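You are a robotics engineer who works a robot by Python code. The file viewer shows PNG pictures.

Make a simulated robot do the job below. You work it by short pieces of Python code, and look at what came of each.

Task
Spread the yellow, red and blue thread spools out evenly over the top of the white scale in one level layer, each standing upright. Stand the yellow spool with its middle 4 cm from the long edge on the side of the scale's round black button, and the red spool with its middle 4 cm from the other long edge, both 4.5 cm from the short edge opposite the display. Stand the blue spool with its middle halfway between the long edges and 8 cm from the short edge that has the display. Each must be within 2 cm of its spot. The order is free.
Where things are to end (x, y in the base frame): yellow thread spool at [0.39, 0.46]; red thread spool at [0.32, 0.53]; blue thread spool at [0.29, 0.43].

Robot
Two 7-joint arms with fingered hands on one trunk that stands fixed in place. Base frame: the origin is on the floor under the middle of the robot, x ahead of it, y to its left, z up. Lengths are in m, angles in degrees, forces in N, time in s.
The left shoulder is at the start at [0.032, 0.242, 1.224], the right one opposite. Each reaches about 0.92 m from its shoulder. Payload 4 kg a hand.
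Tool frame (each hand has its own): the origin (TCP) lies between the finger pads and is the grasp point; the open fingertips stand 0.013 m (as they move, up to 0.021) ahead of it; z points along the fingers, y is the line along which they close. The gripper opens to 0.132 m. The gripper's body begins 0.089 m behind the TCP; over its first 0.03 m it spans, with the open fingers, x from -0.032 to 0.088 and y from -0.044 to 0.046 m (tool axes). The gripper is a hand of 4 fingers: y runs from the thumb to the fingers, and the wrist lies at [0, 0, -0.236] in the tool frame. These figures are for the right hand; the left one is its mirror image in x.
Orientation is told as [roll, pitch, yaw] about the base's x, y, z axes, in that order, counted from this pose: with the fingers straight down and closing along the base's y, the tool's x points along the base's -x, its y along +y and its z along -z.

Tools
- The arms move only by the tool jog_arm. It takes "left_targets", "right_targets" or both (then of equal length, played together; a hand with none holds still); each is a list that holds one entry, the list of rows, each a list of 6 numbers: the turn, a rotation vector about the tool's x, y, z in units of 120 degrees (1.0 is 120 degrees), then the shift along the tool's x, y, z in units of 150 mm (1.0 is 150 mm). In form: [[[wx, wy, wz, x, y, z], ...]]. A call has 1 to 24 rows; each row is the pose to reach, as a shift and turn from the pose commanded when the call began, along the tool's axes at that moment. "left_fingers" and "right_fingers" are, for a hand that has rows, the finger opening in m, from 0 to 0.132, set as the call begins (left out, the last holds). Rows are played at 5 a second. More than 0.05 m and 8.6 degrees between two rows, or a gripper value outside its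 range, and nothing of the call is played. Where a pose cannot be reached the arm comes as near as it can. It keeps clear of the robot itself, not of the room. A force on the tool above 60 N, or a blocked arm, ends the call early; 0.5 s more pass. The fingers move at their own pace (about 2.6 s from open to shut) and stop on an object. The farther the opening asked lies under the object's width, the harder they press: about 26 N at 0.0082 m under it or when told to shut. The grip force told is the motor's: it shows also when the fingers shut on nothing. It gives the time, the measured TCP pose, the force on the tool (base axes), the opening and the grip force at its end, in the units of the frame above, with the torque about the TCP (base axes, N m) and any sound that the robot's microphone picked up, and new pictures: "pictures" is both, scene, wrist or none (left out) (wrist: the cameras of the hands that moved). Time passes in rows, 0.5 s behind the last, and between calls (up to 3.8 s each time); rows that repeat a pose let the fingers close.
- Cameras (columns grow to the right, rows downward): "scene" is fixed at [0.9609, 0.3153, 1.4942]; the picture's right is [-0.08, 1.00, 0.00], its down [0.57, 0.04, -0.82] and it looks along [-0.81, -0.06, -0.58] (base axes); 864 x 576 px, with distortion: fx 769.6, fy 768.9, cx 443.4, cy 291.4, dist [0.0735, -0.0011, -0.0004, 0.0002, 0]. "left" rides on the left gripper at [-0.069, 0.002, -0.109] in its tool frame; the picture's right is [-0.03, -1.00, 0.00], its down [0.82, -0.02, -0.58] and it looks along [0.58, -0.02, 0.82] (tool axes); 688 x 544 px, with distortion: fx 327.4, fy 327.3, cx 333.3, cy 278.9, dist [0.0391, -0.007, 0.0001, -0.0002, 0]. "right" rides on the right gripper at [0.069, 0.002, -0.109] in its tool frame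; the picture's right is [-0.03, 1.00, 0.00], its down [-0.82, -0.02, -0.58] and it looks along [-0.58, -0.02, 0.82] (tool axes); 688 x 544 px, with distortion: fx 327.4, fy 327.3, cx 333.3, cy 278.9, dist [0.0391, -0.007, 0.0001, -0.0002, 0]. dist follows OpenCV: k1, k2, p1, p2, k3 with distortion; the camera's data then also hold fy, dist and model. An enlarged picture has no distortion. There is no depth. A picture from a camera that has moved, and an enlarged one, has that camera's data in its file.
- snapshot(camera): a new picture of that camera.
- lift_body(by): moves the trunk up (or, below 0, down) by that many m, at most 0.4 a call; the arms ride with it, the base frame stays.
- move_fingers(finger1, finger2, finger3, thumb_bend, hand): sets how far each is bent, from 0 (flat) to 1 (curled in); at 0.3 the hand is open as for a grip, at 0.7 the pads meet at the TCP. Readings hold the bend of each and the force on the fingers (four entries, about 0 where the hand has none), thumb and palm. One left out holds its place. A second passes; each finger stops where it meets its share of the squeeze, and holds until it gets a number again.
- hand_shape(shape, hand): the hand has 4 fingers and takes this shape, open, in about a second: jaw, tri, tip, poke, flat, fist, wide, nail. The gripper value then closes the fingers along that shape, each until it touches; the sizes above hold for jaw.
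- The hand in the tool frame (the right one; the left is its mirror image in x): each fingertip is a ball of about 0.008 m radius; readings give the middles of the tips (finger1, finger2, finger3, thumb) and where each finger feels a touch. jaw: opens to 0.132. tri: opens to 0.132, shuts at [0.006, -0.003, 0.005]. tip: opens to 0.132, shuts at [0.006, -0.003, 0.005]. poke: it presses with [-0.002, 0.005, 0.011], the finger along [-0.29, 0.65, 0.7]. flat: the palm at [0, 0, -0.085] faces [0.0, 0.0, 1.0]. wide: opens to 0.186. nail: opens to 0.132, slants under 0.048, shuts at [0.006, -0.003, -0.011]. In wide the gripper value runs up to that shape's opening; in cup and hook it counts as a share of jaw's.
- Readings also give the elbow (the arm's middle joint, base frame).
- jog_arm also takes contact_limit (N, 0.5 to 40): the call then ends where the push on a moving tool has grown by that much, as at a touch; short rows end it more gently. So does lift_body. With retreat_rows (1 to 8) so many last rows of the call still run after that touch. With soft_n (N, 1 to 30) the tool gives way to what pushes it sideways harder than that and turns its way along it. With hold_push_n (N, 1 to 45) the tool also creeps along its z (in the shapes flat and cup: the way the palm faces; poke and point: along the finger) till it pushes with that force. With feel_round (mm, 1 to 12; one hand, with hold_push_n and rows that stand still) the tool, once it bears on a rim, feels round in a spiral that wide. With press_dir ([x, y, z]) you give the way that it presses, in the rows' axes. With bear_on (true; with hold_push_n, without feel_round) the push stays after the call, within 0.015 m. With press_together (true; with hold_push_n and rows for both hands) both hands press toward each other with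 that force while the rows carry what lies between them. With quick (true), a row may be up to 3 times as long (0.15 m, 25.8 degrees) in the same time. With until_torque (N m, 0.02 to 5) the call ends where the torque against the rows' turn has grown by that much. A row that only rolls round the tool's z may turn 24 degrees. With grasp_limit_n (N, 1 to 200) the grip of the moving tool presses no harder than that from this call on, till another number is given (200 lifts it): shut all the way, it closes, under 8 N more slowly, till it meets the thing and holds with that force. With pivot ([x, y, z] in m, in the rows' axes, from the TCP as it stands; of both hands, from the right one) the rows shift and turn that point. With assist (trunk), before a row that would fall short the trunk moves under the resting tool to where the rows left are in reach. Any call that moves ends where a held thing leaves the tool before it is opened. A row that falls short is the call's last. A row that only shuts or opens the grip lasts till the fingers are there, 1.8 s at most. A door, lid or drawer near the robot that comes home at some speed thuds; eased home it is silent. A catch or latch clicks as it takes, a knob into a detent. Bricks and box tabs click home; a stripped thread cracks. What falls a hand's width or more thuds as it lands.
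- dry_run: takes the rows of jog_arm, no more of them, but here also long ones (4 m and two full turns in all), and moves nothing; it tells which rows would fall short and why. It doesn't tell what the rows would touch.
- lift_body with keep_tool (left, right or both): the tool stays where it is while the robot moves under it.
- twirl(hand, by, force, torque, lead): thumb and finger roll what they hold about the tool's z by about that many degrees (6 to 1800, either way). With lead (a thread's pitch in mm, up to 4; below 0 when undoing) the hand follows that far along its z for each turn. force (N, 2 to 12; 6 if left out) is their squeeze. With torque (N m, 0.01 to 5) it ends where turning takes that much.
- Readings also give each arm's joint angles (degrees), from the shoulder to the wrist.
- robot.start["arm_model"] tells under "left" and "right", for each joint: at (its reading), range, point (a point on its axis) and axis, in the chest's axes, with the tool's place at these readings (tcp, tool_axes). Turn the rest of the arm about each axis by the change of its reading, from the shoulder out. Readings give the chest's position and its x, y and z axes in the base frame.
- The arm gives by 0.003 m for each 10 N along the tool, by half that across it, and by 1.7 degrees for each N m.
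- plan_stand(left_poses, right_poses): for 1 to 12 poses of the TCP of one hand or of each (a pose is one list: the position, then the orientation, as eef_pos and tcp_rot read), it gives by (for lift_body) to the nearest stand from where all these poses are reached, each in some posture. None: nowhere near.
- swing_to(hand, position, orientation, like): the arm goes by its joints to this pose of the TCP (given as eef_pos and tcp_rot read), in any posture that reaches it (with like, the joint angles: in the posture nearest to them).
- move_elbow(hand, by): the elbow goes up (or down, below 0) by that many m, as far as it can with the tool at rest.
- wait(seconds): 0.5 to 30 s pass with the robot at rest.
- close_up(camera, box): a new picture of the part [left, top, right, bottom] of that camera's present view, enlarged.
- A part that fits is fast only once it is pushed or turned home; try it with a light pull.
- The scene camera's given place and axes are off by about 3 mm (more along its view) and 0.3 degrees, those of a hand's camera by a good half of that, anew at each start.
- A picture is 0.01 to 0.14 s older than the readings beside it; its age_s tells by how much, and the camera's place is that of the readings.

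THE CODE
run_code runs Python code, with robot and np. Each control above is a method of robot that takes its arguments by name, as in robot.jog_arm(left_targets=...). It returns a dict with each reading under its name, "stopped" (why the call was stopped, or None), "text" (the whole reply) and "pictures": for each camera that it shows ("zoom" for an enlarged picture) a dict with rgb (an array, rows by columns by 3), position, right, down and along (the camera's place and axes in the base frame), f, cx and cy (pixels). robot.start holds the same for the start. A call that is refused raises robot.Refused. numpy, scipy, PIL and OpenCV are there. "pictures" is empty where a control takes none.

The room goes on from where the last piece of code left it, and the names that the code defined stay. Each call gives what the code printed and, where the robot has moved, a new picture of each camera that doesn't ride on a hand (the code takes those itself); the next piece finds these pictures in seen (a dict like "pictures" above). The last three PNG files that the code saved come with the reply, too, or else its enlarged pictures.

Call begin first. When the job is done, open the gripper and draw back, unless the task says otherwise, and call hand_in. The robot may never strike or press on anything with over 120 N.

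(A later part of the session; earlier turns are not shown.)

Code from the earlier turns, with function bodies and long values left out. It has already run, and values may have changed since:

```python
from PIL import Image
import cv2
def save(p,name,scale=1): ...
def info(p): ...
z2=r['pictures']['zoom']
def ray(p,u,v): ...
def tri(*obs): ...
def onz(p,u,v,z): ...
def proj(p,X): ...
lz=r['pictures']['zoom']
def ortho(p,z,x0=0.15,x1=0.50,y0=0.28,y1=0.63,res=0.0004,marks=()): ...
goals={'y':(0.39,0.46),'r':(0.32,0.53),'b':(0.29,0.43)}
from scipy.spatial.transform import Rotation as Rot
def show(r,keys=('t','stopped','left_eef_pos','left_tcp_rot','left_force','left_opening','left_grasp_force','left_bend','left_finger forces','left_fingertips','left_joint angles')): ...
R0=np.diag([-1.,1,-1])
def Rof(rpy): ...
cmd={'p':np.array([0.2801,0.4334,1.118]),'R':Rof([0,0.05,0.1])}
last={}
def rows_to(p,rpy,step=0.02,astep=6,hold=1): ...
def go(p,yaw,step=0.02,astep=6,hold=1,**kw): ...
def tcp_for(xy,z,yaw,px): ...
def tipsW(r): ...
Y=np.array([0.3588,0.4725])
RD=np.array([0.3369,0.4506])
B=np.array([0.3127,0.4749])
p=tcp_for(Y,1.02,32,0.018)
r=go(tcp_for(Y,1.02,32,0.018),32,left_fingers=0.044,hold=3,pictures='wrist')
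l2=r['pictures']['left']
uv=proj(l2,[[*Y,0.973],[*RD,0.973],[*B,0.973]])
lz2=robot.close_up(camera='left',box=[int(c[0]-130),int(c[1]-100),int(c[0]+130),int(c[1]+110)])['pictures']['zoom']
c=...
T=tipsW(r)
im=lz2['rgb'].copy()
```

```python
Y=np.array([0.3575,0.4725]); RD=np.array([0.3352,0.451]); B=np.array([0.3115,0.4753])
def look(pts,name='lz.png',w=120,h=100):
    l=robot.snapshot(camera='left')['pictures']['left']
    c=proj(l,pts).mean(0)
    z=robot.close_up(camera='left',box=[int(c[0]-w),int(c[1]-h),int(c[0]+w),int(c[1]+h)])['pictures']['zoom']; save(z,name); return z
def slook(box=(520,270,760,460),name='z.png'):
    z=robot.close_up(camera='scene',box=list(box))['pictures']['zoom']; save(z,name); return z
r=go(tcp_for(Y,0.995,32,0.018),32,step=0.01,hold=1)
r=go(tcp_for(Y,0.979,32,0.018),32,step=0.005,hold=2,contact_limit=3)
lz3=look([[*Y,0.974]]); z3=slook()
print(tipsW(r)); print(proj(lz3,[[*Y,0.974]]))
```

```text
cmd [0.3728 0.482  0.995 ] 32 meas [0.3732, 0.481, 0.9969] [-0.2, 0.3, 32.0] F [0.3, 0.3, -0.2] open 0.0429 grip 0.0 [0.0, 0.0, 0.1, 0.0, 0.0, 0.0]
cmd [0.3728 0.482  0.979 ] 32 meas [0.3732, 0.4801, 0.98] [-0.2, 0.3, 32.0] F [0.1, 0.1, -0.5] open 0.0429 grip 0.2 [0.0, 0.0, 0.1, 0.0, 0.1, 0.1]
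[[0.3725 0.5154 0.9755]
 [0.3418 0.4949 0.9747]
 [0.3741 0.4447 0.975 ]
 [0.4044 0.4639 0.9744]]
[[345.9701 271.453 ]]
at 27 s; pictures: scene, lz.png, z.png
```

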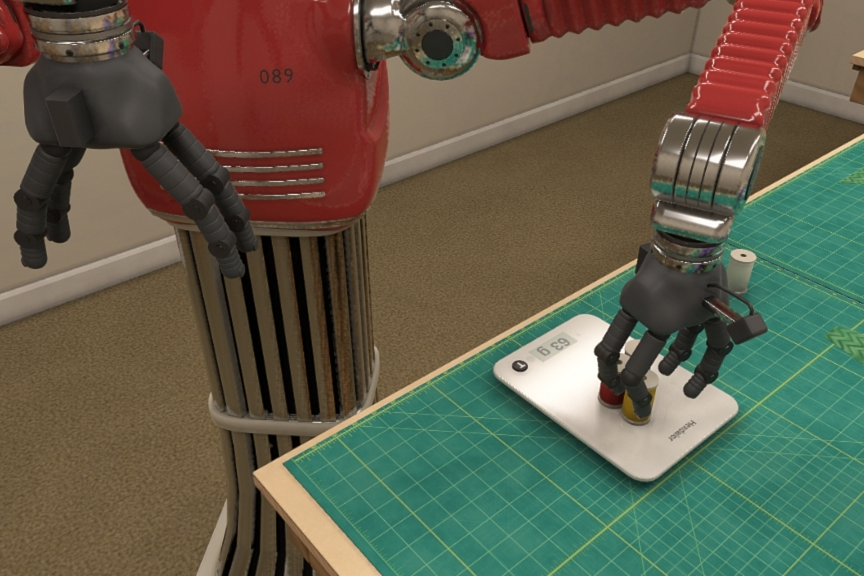

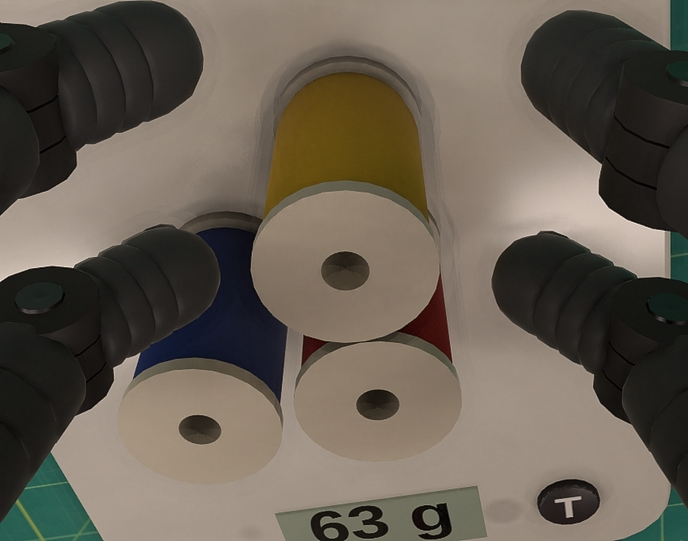

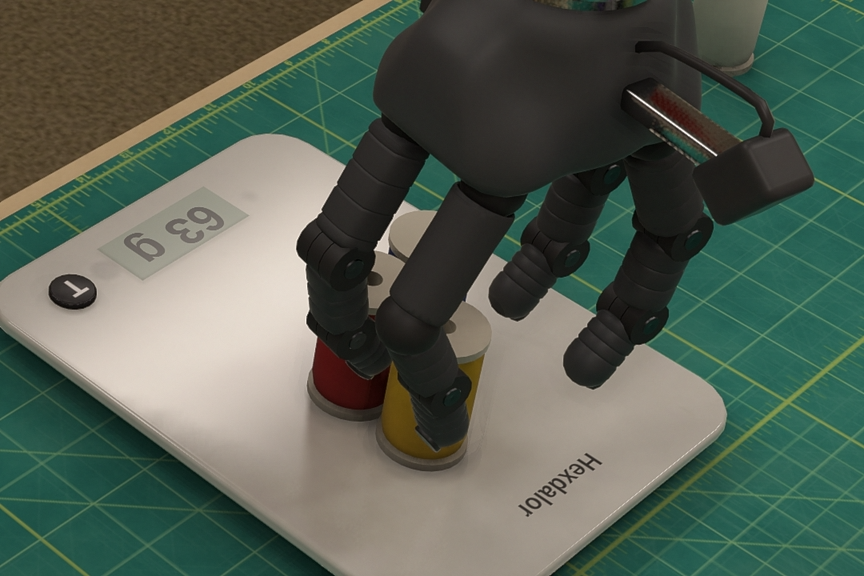

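```python
Yc=Y+np.array([-0.0008,0.0015])
r=go(tcp_for(Yc,0.963,32,0.018),32,step=0.005,hold=2,contact_limit=3)
lz3=look([[*Y,0.965]],'lz0.png')
r=go(cmd['p'],32,hold=7,left_fingers=0.024,grasp_limit_n=5)
show(r); print(r['text'][:1500])
lz4=look([[*Y,0.965]]); z3=slook()
```

```text
cmd [0.372  0.4835 0.963 ] 32 meas [0.3723, 0.4839, 0.9636] [-0.2, 0.3, 32.0] F [-0.2, 0.3, -0.8] open 0.0429 grip 0.0 [0.1, 0.1, 0.0, 0.1, 0.0, 0.0]
cmd [0.372  0.4835 0.963 ] 32 meas [0.3724, 0.4838, 0.9637] [-0.2, 0.3, 32.0] F [-0.2, 0.0, -1.0] open 0.0246 grip 0.1 [0.0, 2.9, 2.9, 0.1, 0.1, 0.0]
t 31.1
stopped None
left_eef_pos [0.3724, 0.4838, 0.9637]
left_tcp_rot [-0.2, 0.3, 32.0]
left_force [-0.2, 0.0, -1.0]
left_opening 0.0246
left_grasp_force 0.1
left_bend [0.63, 0.62, 0.62, 0.63]
left_finger forces [0.0, 2.9, 2.9, 0.1, 0.1, 0.0]
left_fingertips [[-0.018, 0.0195, 0.0054], [0.0177, 0.0211, 0.0043], [0.0185, -0.0213, 0.005], [-0.0187, -0.0201, 0.0041]]
left_joint angles [-7.5, 106.3, -5.0, 115.1, -81.1, 69.5, -33.8]
t: 31.1
left_eef_pos: [0.3724, 0.4838, 0.9637]
left_tcp_rot: [-0.2, 0.3, 32.0]
left_force: [-0.2, 0.0, -1.0]
left_mean force: [-0.03, 0.05, 0.43]
left_moment: [0.02, 0.01, -0.03]
left_opening: 0.0246
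left_grasp_force: 0.1
left_shape: jaw
left_bend: [0.63, 0.62, 0.62, 0.63]
left_finger forces: [0.0, 2.9, 2.9, 0.1, 0.1, 0.0]
left_fingertips: [[-0.018, 0.0195, 0.0054], [0.0177, 0.0211, 0.0043], [0.0185, -0.0213, 0.005], [-0.0187, -0.0201, 0.0041]]
left_touch: [-, [0.0188, 0.0153, 0.0048], [0.0182, -0.0147, 0.0059], -]
left_joint angles: [-7.5, 106.3, -5.0, 115.1, -81.1, 69.5, -33.8]
left_elbow: [0.0821, 0.5827, 1.3116]
right_eef_pos: [0.4688, 0.0494, 1.1755]
right_tcp_rot: [0.0, 0.1, 0.1]
right_force: [0.3, 0.3, 0.7]
right_mean force: [-0.01, -0.05, -0.04]
right_moment: [0.02, 0.01, -0.02]
right_opening: 0.1317
right_grasp_force: 0.1
right_shape: jaw
right_bend: [0.3, 0.3, 0.3, 0.3]
right_finger forces: [0.0, 0.1, 0.0, 0.0, 0.1, 0.0]
right_fingertips: [[0.0169, 0.0745, 0.0053], [-0.0179, 0.0742, 0.005], [-0.018, -0.0737, 0.0049], [0.0178, -0.074, 0.0044]]
right_joint angles: [98.8, 3.4, -65.7, 81.0, 92.6, -115.2, -10.6]
right_elbow: [0.3835, -0.2337, 1.2723]
left joints allow a turn about the tool's z of: [140.0, -230.0]
trunk travel left (down, up): [-0.45, 0.305]
chest position: [0.0135, 0.0001, 1.2218]
chest axes: [[0.9988, 0.0, -0.0484], [0.0, 1.0, -0.0001], [0.0484, 0.0001, 0.9988]]
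at 31 s; pictures: scene, lz0.png, lz.png, z.png
```

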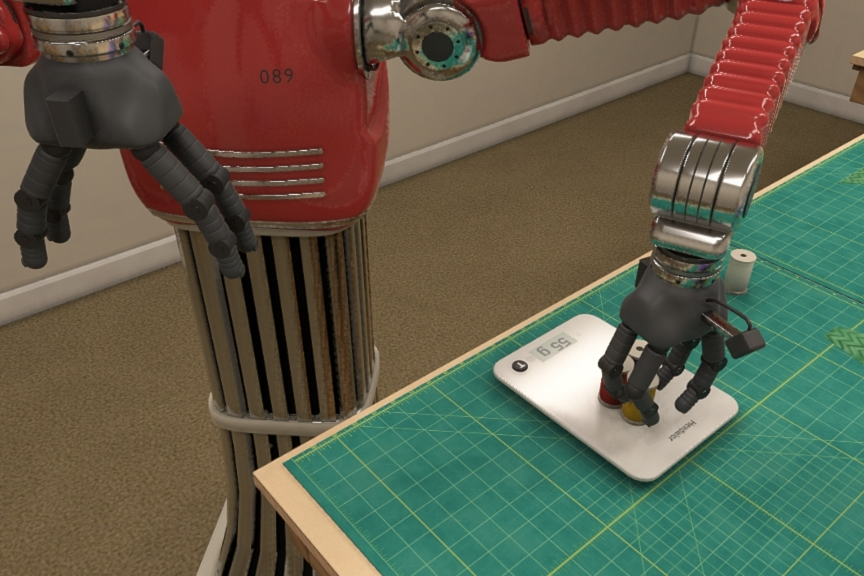

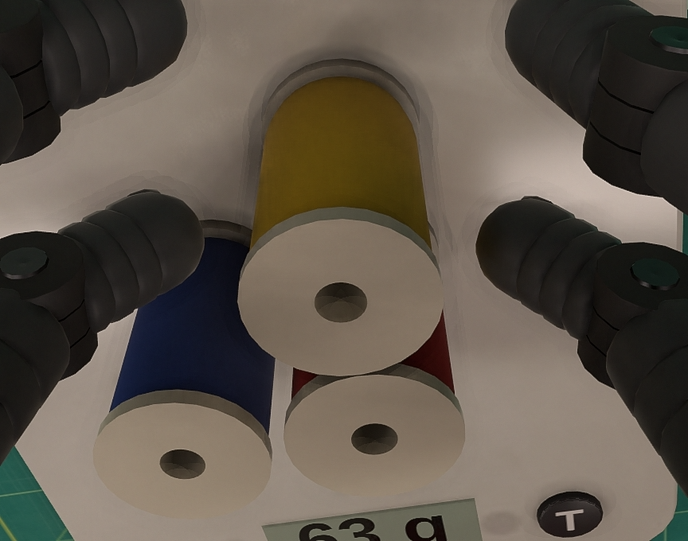

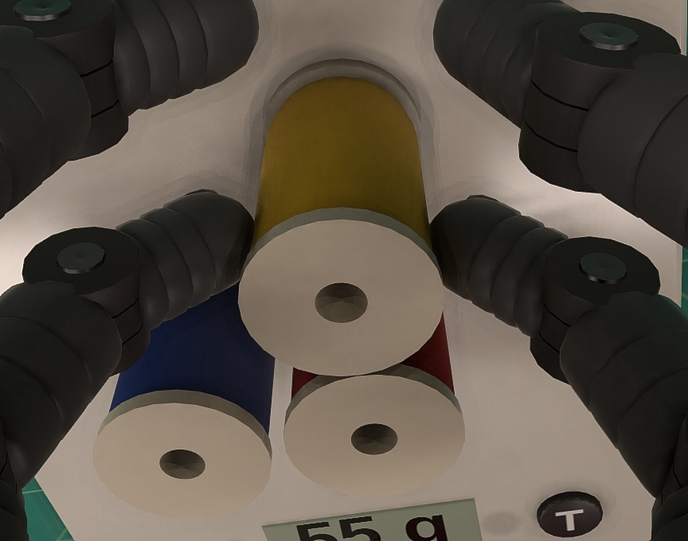

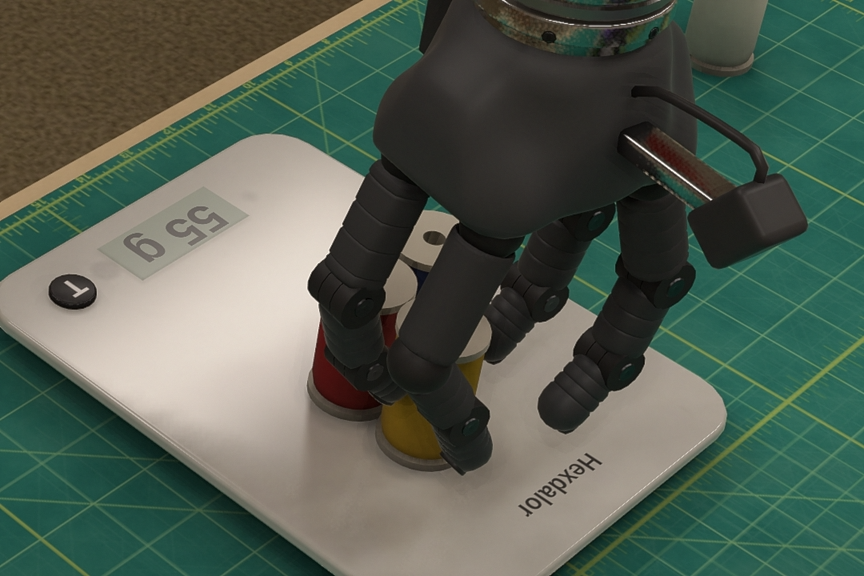

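```python
p0=cmd['p'].copy()
r=go(p0+[0.004,0.003,0.006],32,step=0.003,hold=0)
r=go(p0+[0.008,0.005,0.012],32,step=0.004,hold=1)
GY=np.array([0.391,0.463])
d=GY-Y
r=go(p0+[d[0],d[1],0.012],32,step=0.008,hold=2)
lz4=look([[*GY,0.965]],w=150,h=130); z3=slook()
```

```text
cmd [0.376  0.4865 0.969 ] 32 meas [0.3769, 0.4862, 0.9692] [-0.2, 0.3, 32.0] F [-0.4, 0.0, 0.6] open 0.0242 grip 0.1 [0.1, 3.6, 3.6, 0.1, 0.1, 0.0]
cmd [0.38   0.4885 0.975 ] 32 meas [0.3812, 0.4882, 0.9759] [-0.2, 0.3, 32.0] F [0.3, 0.3, -0.1] open 0.0243 grip 0.0 [0.0, 4.4, 4.5, 0.1, 0.1, 0.1]
cmd [0.4055 0.474  0.975 ] 32 meas [0.4053, 0.4739, 0.9754] [-0.2, 0.3, 32.0] F [-0.2, -0.1, 0.6] open 0.024 grip 0.2 [0.0, 5.8, 5.9, 0.1, 0.0, 0.0]
at 35 s; pictures: scene, lz.png, z.png
```

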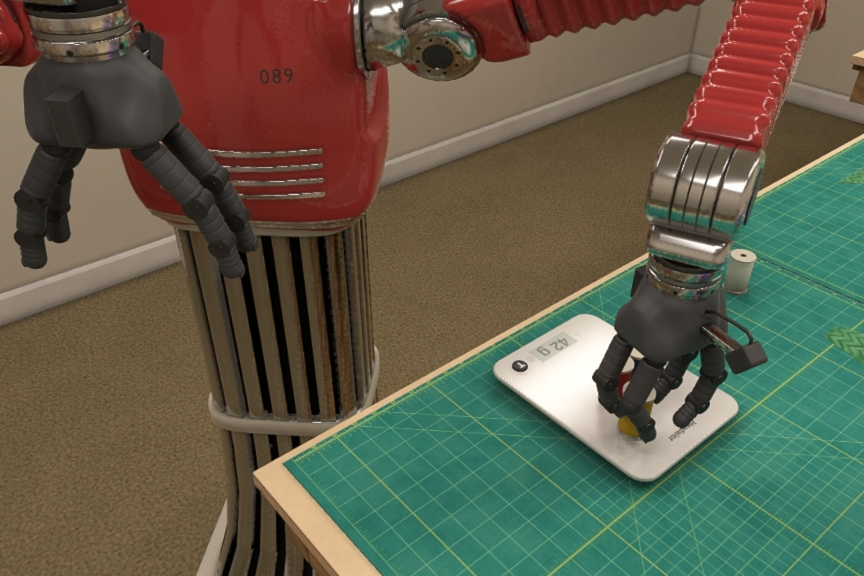

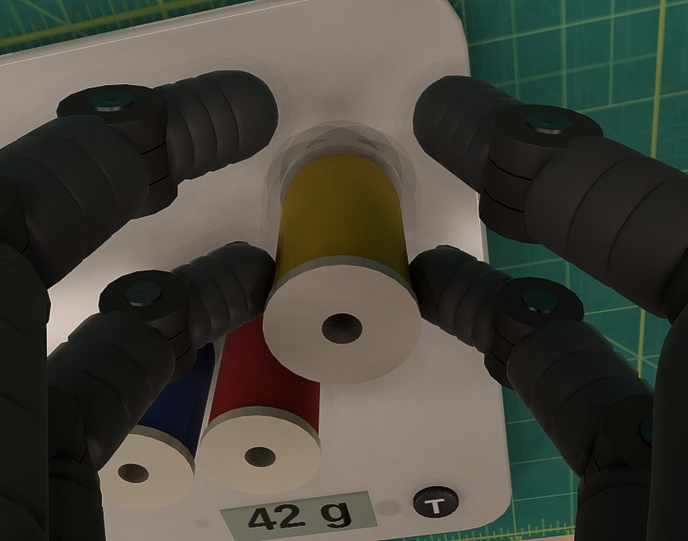

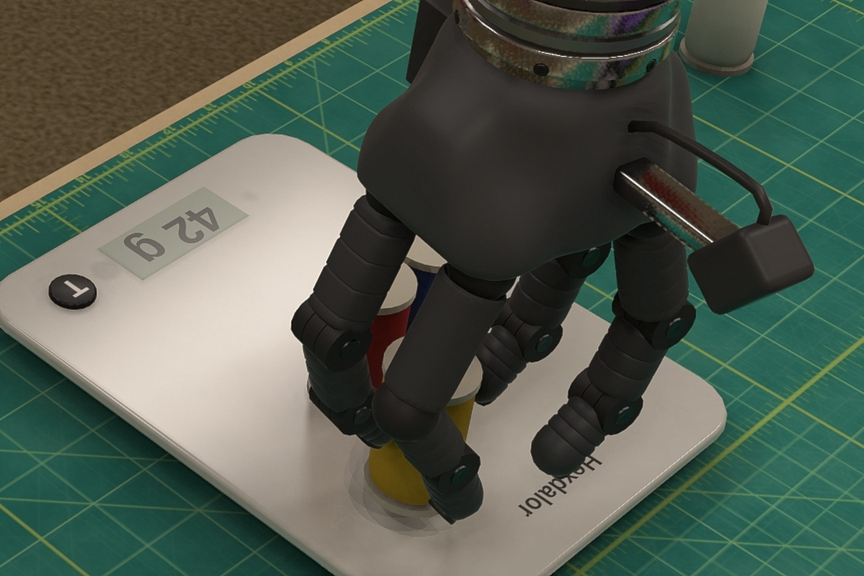

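```python
p=cmd['p'].copy(); p[2]=0.9628
r=go(p,32,step=0.003,hold=3,contact_limit=2.5)
lz4=look([[*GY,0.965]],w=150,h=130); z3=slook()
```

```text
cmd [0.4055 0.474  0.9628] 32 meas [0.4075, 0.4742, 0.9631] [-0.2, 0.3, 32.0] F [-0.4, 0.5, -0.1] open 0.024 grip 0.1 [0.0, 6.5, 6.6, 0.1, 0.0, 0.0]
at 36 s; pictures: scene, lz.png, z.png
```

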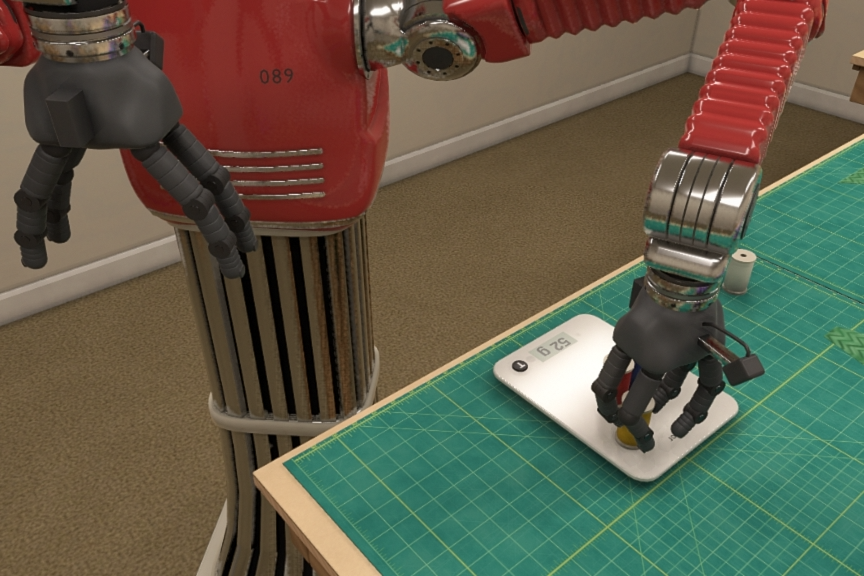

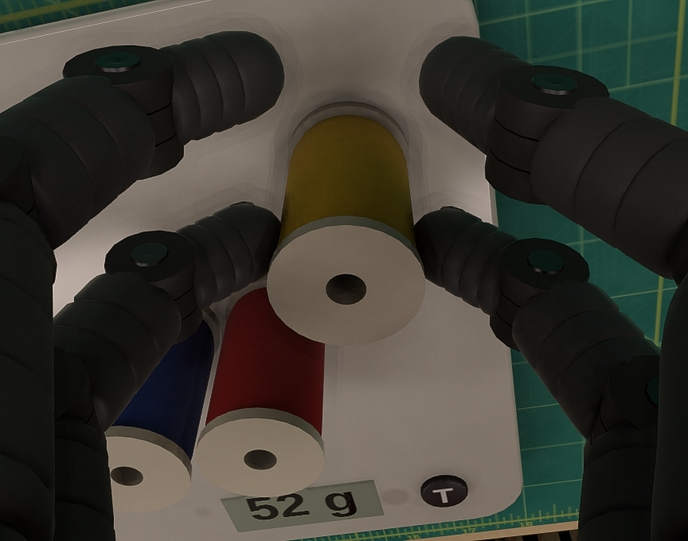

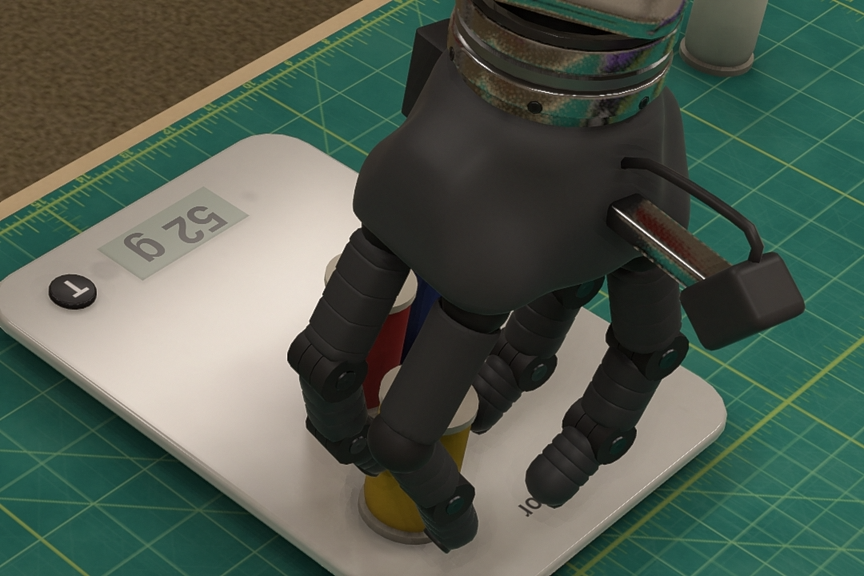

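```python
p=cmd['p'].copy(); p[2]-=0.0004
r=go(p,32,step=0.003,hold=1,contact_limit=2.5)
r=go(p,32,hold=7,left_fingers=0.046)
show(r,('left_fingertips',))
lz4=look([[*GY,0.965]],'lz0.png',w=150,h=130)
assert max(r['left_finger forces'])<0.5
p[2]=1.015
r=go(p,32,step=0.008,hold=2)
lz5=look([[*GY,0.965],[*B,0.97]],w=150,h=130); z3=slook()
```

```text
cmd [0.4055 0.474  0.9624] 32 meas [0.4062, 0.4731, 0.9638] [-0.2, 0.3, 32.0] F [0.6, -0.6, 2.1] open 0.024 grip 0.1 [0.0, 7.4, 7.8, 0.0, 0.0, 0.1]
cmd [0.4055 0.474  0.9624] 32 meas [0.4059, 0.4733, 0.9636] [-0.2, 0.3, 32.0] F [-0.2, 0.2, 0.1] open 0.0455 grip 0.0 [0.0, 0.1, 0.1, 0.0, 0.0, 0.1]
left_fingertips [[-0.0181, 0.0306, 0.005], [0.018, 0.0313, 0.0051], [0.0178, -0.0308, 0.0056], [-0.0179, -0.0314, 0.0052]]
cmd [0.4055 0.474  1.015 ] 32 meas [0.4059, 0.4722, 1.0151] [-0.2, 0.3, 32.0] F [0.2, -1.1, -0.2] open 0.0455 grip 0.0 [0.1, 0.0, 0.0, 0.0, 0.0, 0.0]
at 42 s; pictures: scene, lz0.png, lz.png, z.png
```

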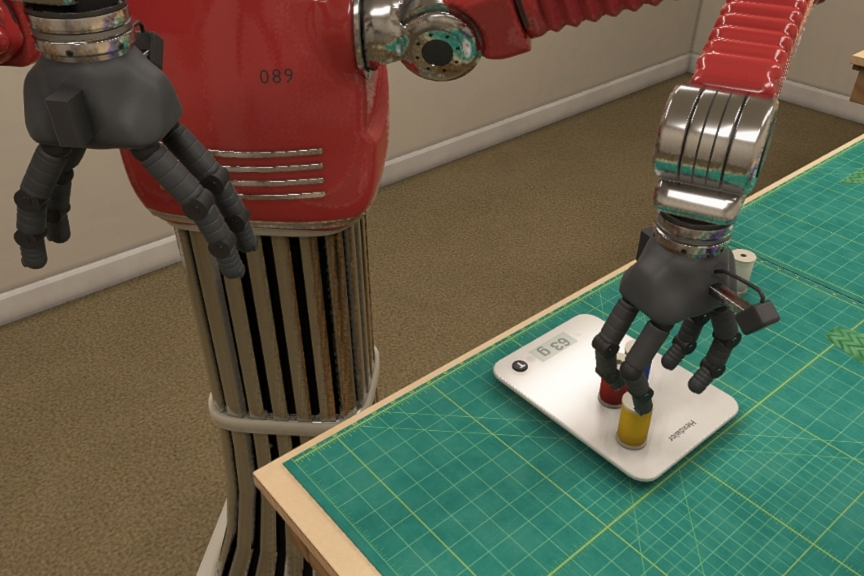

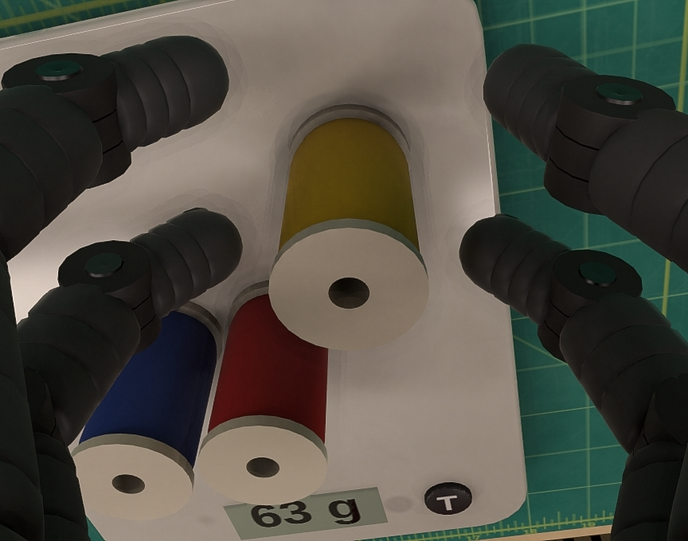

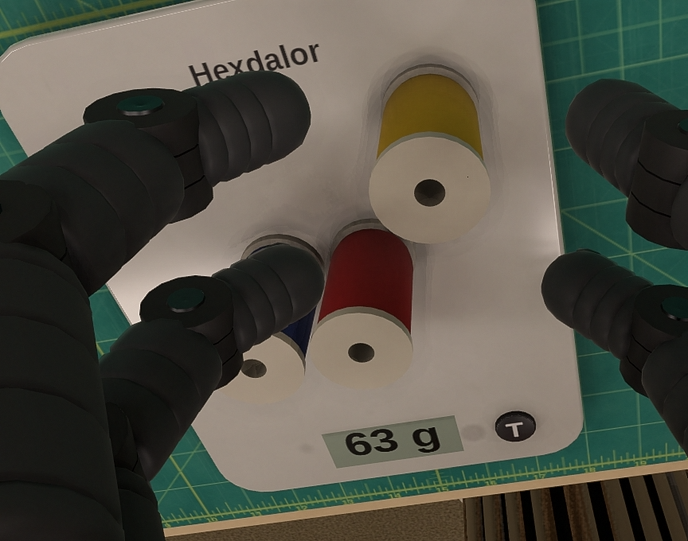

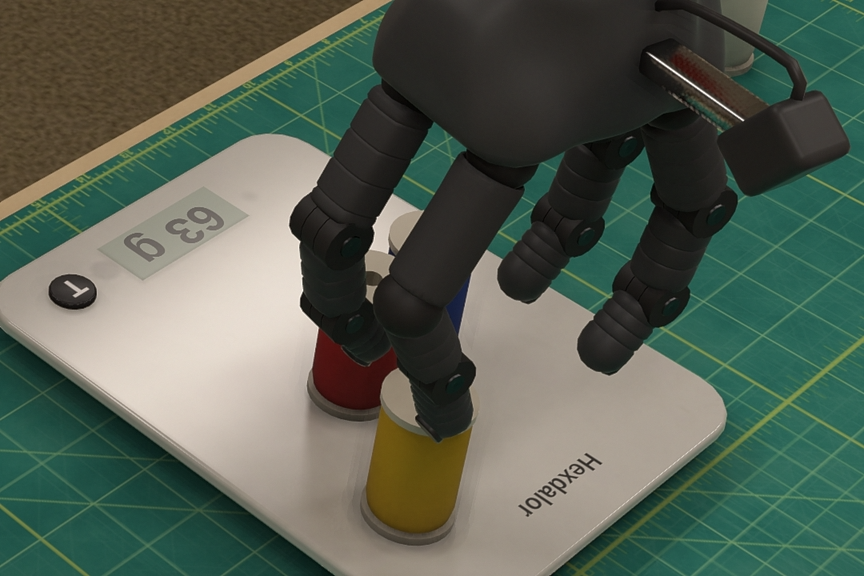

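```python
print('yellow now',onz(lz5,430,192,0.974),'red',onz(lz5,361,352,0.974))
yb=-38
r=go(tcp_for(B,1.015,yb,-0.018),yb,step=0.015,astep=5,hold=2)
r=go(tcp_for(B,0.996,yb,-0.018),yb,step=0.01,hold=2)
lz6=look([[*B,0.974]],w=130,h=110); z3=slook()
print(tipsW(r)); print(proj(lz6,[[*B,0.974],[*RD,0.974]])); show(r,('left_joint angles',))
```

```text
yellow now [0.393 0.464 0.974] red [0.3363 0.4515 0.974 ]
cmd [0.2973 0.4864 1.015 ] -38 meas [0.2968, 0.4863, 1.0158] [0.0, -0.4, -38.2] F [-0.3, 0.2, 0.8] open 0.0455 grip 0.1 [0.0, 0.1, 0.0, 0.0, 0.0, 0.1]
cmd [0.2973 0.4864 0.996 ] -38 meas [0.297, 0.4861, 0.9973] [0.0, -0.3, -38.1] F [0.7, -0.8, 0.5] open 0.0455 grip 0.1 [0.0, 0.0, 0.0, 0.1, 0.0, 0.1]
[[0.3301 0.499  0.9924]
 [0.3022 0.5218 0.9921]
 [0.264  0.4728 0.9916]
 [0.2917 0.4503 0.9922]]
[[346.2158 268.5031]
 [382.6126  50.0066]]
left_joint angles [27.3, 114.2, -37.9, 126.9, -78.1, 68.0, -106.3]
at 46 s; pictures: scene, lz.png, z.png
```

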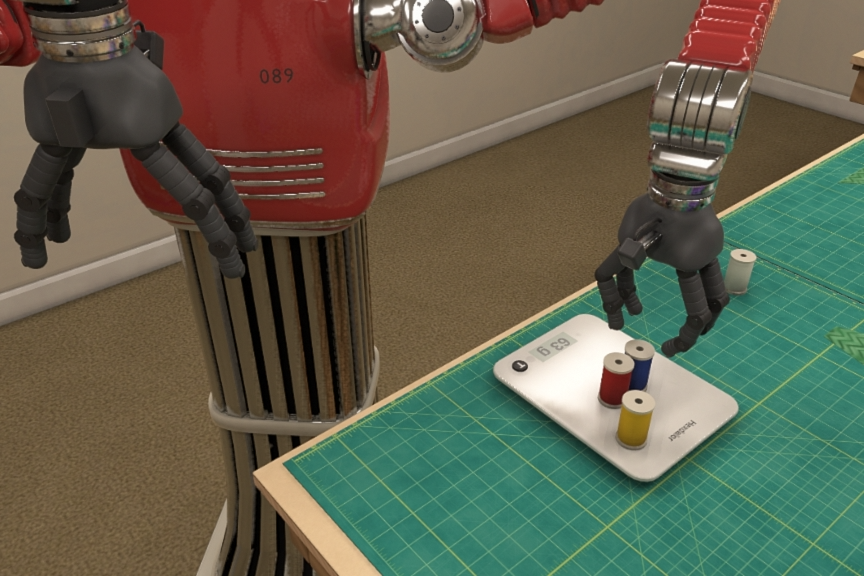

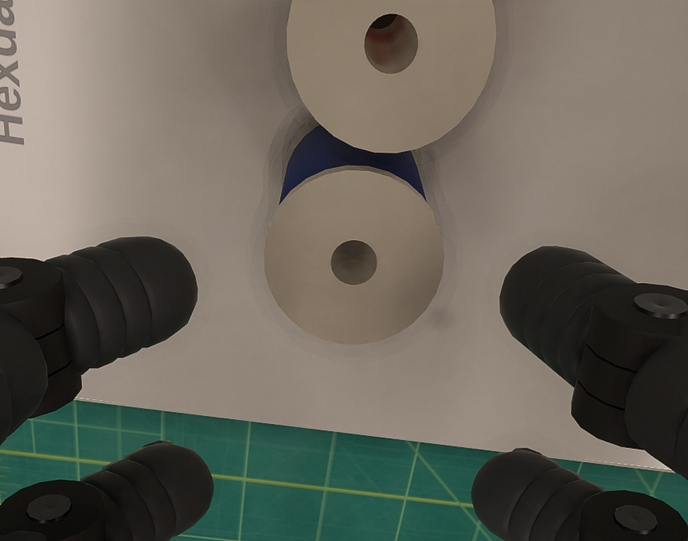

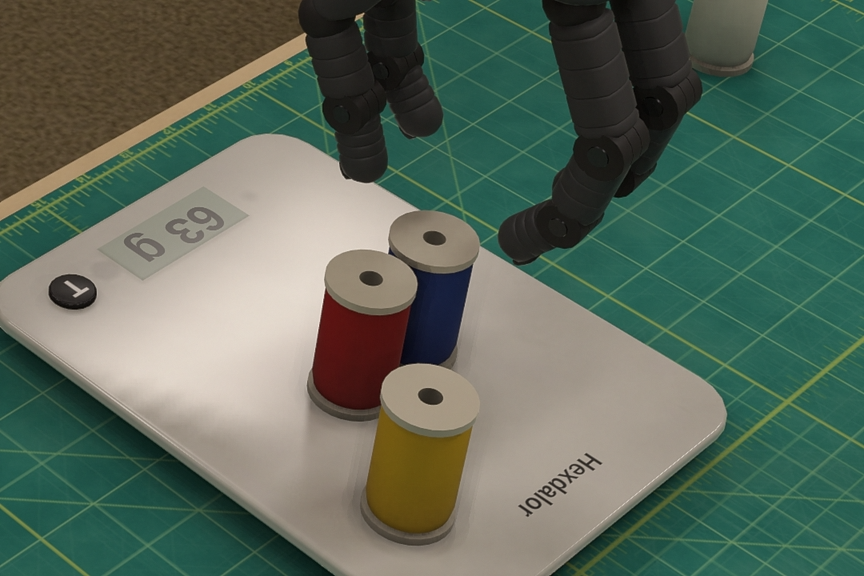

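```python
print(onz(lz6,354,262,0.974))
r=go(tcp_for(B,0.9785,yb,-0.018),yb,step=0.005,hold=2,contact_limit=3)
lz7=look([[*B,0.974]],w=130,h=110); z3=slook()
print(tipsW(r)); print(proj(lz7,[[*B,0.974]]),proj(lz7,tipsW(r)))
```

```text
[0.3116 0.4735 0.974 ]
cmd [0.2973 0.4864 0.9785] -38 meas [0.2984, 0.4834, 0.9787] [0.0, -0.3, -38.1] F [-0.3, 0.7, 0.4] open 0.0455 grip 0.1 [0.0, 0.0, 0.0, 0.0, 0.0, 0.0]
[[0.3315 0.4963 0.9738]
 [0.3036 0.5191 0.9735]
 [0.2654 0.4701 0.973 ]
 [0.2931 0.4476 0.9736]]
[[345.797  270.6924]] [[157.9156 249.0321]
 [175.4044 436.6868]
 [520.7842 440.8696]
 [560.3049 258.7358]]
at 47 s; pictures: scene, lz.png, z.png
```

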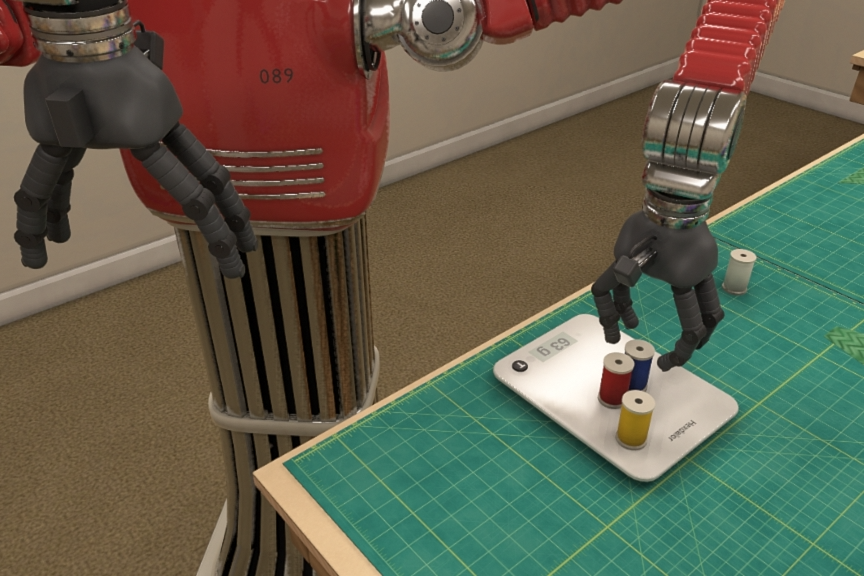

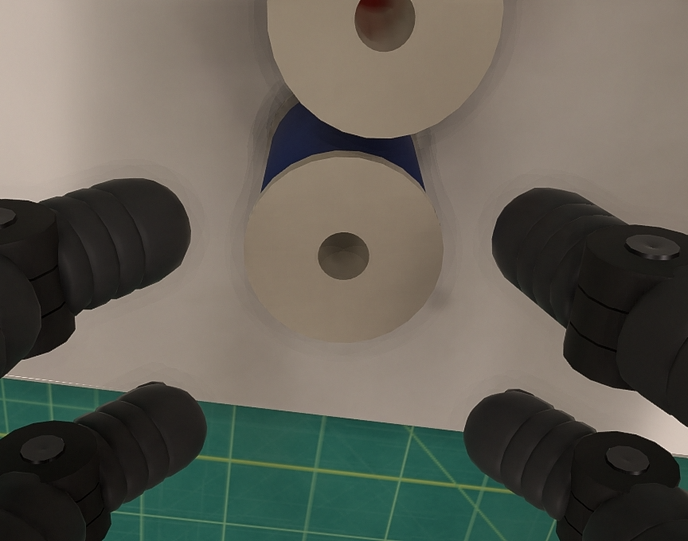

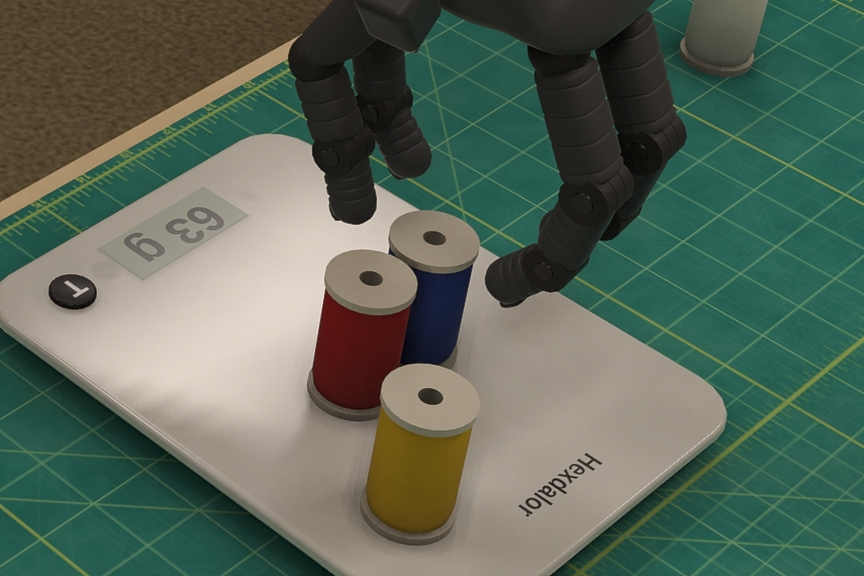

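```python
Bc=B+np.array([-0.0019,0.0013])
r=go(tcp_for(Bc,0.9785,yb,-0.018),yb,step=0.005,hold=2)
lz7=look([[*B,0.974]],'lz0.png',w=130,h=110)
r=go(tcp_for(Bc,0.963,yb,-0.018),yb,step=0.005,hold=2,contact_limit=3)
lz8=look([[*B,0.965]],w=130,h=110); z3=slook()
print(tipsW(r)); print(proj(lz8,tipsW(r)))
```

```text
cmd [0.2954 0.4877 0.9785] -38 meas [0.2974, 0.4874, 0.9781] [0.0, -0.2, -38.1] F [0.1, 0.1, -0.6] open 0.0455 grip 0.0 [0.1, 0.0, 0.0, 0.0, 0.1, 0.1]
cmd [0.2954 0.4877 0.963 ] -38 meas [0.2963, 0.4869, 0.9629] [0.0, -0.2, -38.1] F [0.3, -0.2, 0.1] open 0.0455 grip 0.1 [0.0, 0.1, 0.0, 0.0, 0.1, 0.0]
[[0.3294 0.4998 0.958 ]
 [0.3015 0.5226 0.9577]
 [0.2633 0.4736 0.9572]
 [0.291  0.4511 0.9578]]
[[146.2297 251.7716]
 [166.0163 440.9429]
 [511.4268 445.3031]
 [548.4743 261.9072]]
at 49 s; pictures: scene, lz0.png, lz.png, z.png
```

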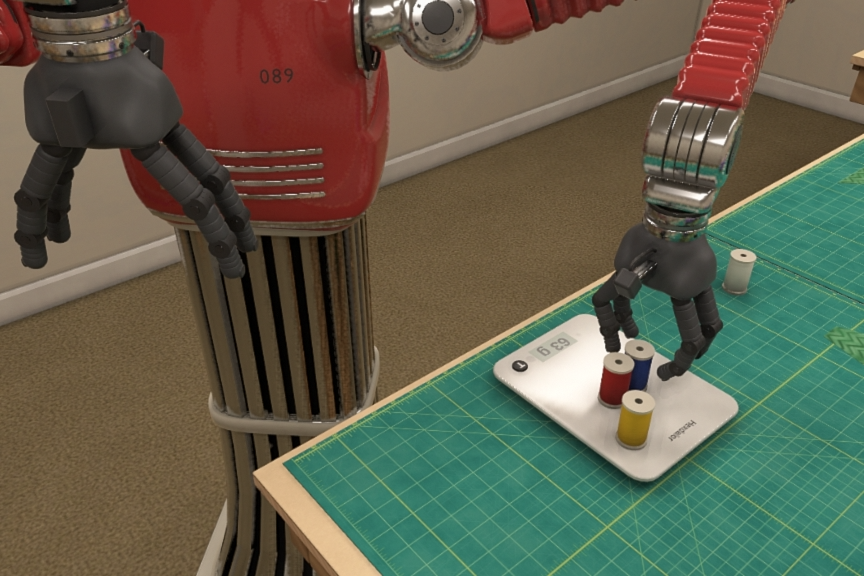

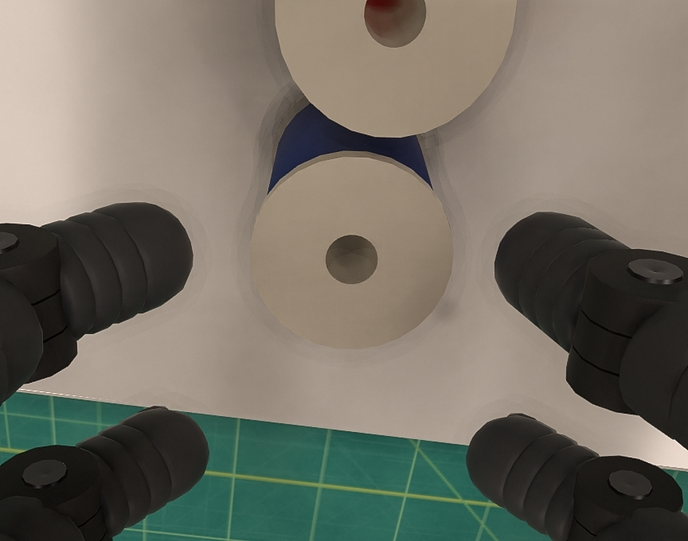

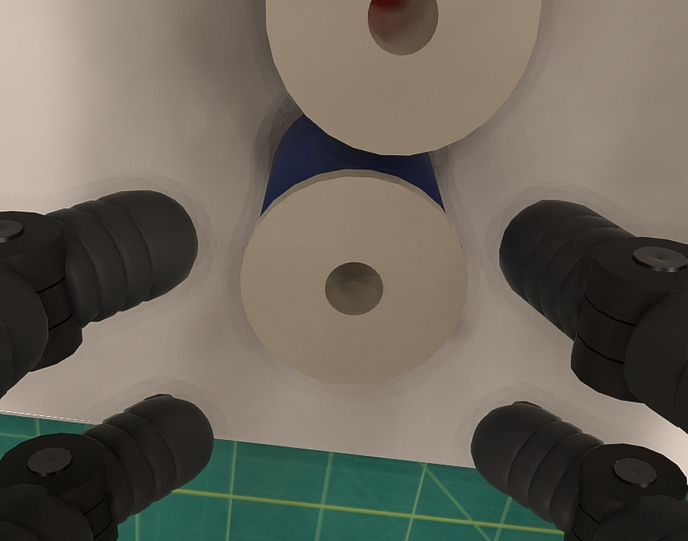

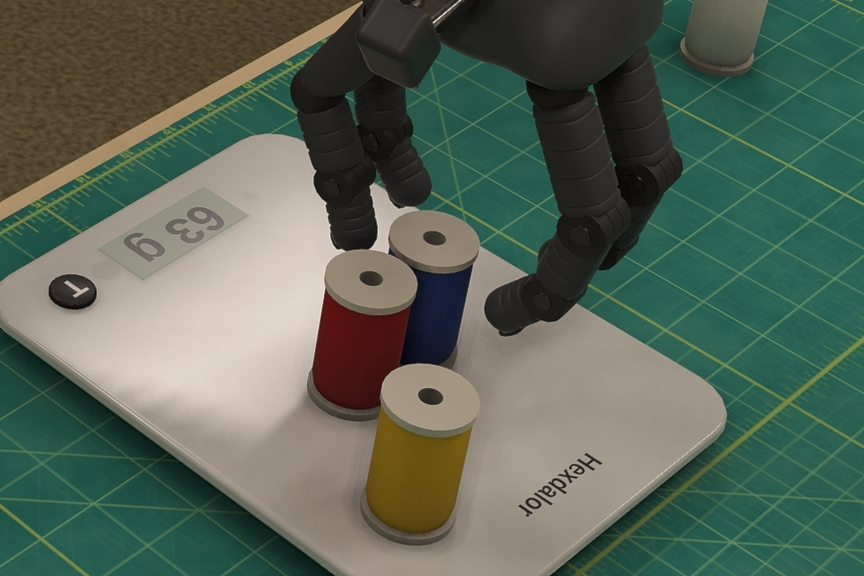

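```python
r=go(cmd['p'],yb,hold=11,left_fingers=0.024,grasp_limit_n=5)
print(r.get('left_touch')); show(r,('left_fingertips',))
ff=r['left_finger forces']
assert ff[0]>1.5 and ff[3]>1.5
p0=cmd['p'].copy()
r=go(p0+[-0.003,0.002,0.006],yb,step=0.003,hold=0)
r=go(p0+[-0.008,0.003,0.014],yb,step=0.004,hold=2)
lz8=look([[*B,0.975]],w=150,h=130); z3=slook()
```

```text
cmd [0.2954 0.4877 0.963 ] -38 meas [0.2963, 0.4869, 0.9631] [0.0, -0.3, -38.1] F [0.2, 0.2, 0.0] open 0.0255 grip 3.9 [2.6, 0.0, 0.0, 0.0, 2.6, 0.0]
[[-0.0185, 0.0156, 0.0058], None, None, [-0.0183, -0.0143, 0.0045]]
left_fingertips [[-0.0187, 0.0217, 0.006], [0.0175, 0.017, 0.0038], [0.0184, -0.0168, 0.0047], [-0.0188, -0.0205, 0.0059]]
Traceback (most recent call last):
  File "code17", line 5, in <module>
    assert ff[0]>1.5 and ff[3]>1.5
           ^^^^^^^^^^^^^^^^^^^^^^^
AssertionError
at 53 s; pictures: scene
```

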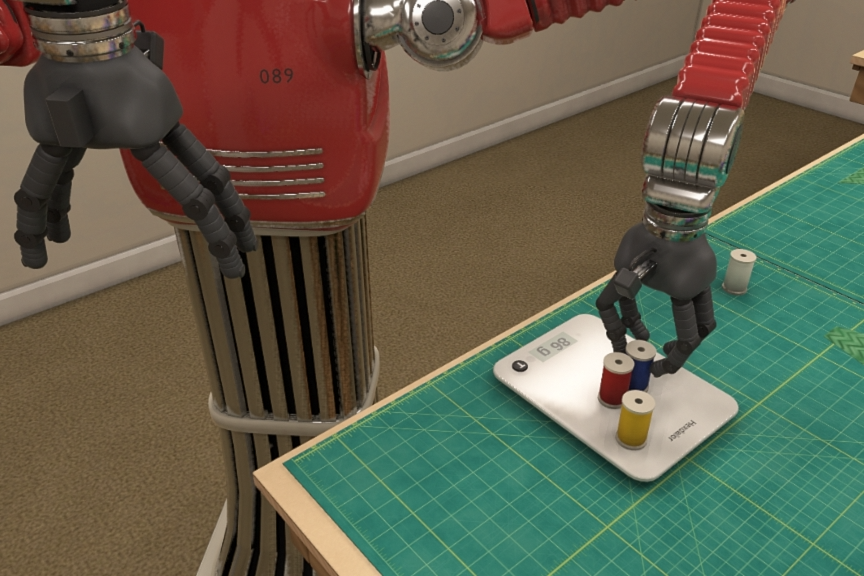

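```python
p0=cmd['p'].copy()
r=go(p0+[-0.003,0.002,0.006],yb,step=0.003,hold=0)
r=go(p0+[-0.010,0.002,0.014],yb,step=0.004,hold=2)
show(r,('left_fingertips','left_touch'))
lz8=look([[*B,0.975]],w=150,h=130); z3=slook()
```

```text
cmd [0.2924 0.4897 0.969 ] -38 meas [0.293, 0.4907, 0.9712] [0.0, -0.2, -38.1] F [-0.6, -0.7, 0.3] open 0.0263 grip 4.6 [2.3, 0.0, 0.1, 0.1, 2.3, 0.0]
cmd [0.2854 0.4897 0.977 ] -38 meas [0.2857, 0.4902, 0.9783] [0.0, -0.2, -38.1] F [0.4, -0.3, 0.0] open 0.0237 grip 2.7 [4.9, 0.0, 0.0, 0.0, 5.0, 0.0]
left_fingertips [[-0.0181, 0.0222, 0.0061], [0.0182, 0.0137, 0.003], [0.0181, -0.0145, 0.0028], [-0.0183, -0.0204, 0.0052]]
left_touch [[-0.019, 0.0158, 0.005], None, None, [-0.0179, -0.0137, 0.0049]]
at 56 s; pictures: scene, lz.png, z.png
```

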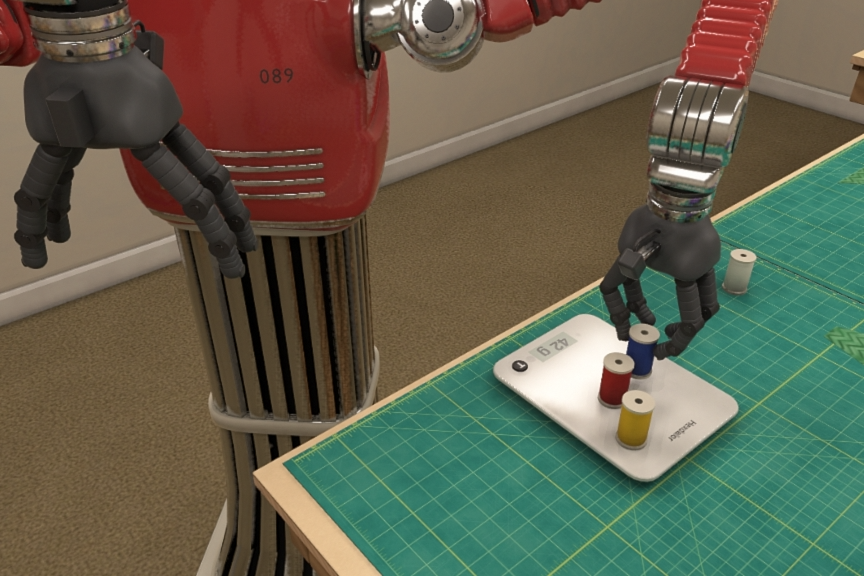

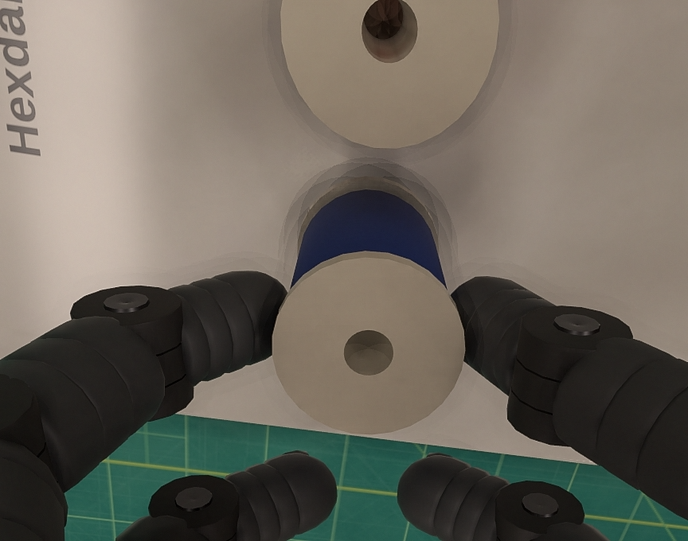

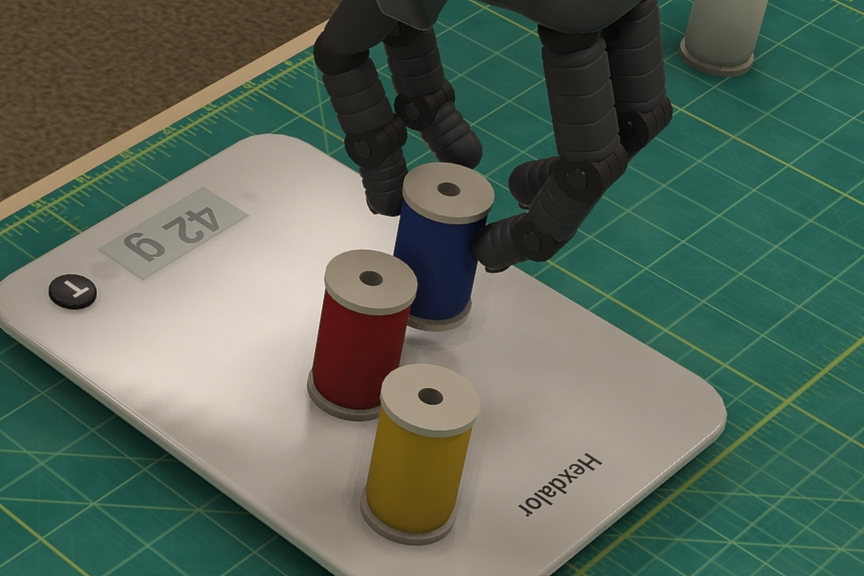

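```python
GB=np.array([0.291,0.429])
r=go(tcp_for([0.289,0.456],0.977,-8,-0.018),-8,step=0.008,astep=4,hold=0)
r=go(tcp_for(GB,0.977,22,-0.018),22,step=0.008,astep=4,hold=2)
lz8=look([[*GB,0.975]],'lz0.png',w=150,h=130)
r=go(tcp_for(GB,0.9632,22,-0.018),22,step=0.003,hold=3,contact_limit=2.5)
show(r,('left_fingertips','left_touch'))
lz9=look([[*GB,0.965]],w=150,h=130); z3=slook()
```

```text
cmd [0.2712 0.4585 0.977 ] -8 meas [0.27, 0.4584, 0.9781] [0.0, 0.1, -8.0] F [0.6, 0.3, 0.3] open 0.0238 grip 1.5 [3.3, 0.0, 0.0, 0.0, 3.3, 0.0]
cmd [0.2743 0.4223 0.977 ] 22 meas [0.2737, 0.4206, 0.9781] [0.2, 0.0, 21.8] F [-0.2, 0.3, 0.1] open 0.0256 grip 3.6 [1.7, 0.1, 0.0, 0.0, 1.8, 0.1]
cmd [0.2743 0.4223 0.9632] 22 meas [0.2757, 0.4225, 0.9651] [0.2, -0.1, 22.0] F [-0.4, 0.1, 0.3] open 0.0263 grip 5.0 [1.9, 0.0, 0.0, 0.0, 2.0, 0.0]
left_fingertips [[-0.018, 0.022, 0.0066], [0.0177, 0.0182, 0.0042], [0.0173, -0.0192, 0.004], [-0.0179, -0.0209, 0.0046]]
left_touch [[-0.0181, 0.0158, 0.0052], None, None, [-0.0182, -0.014, 0.0053]]
at 62 s; pictures: scene, lz0.png, lz.png, z.png
```

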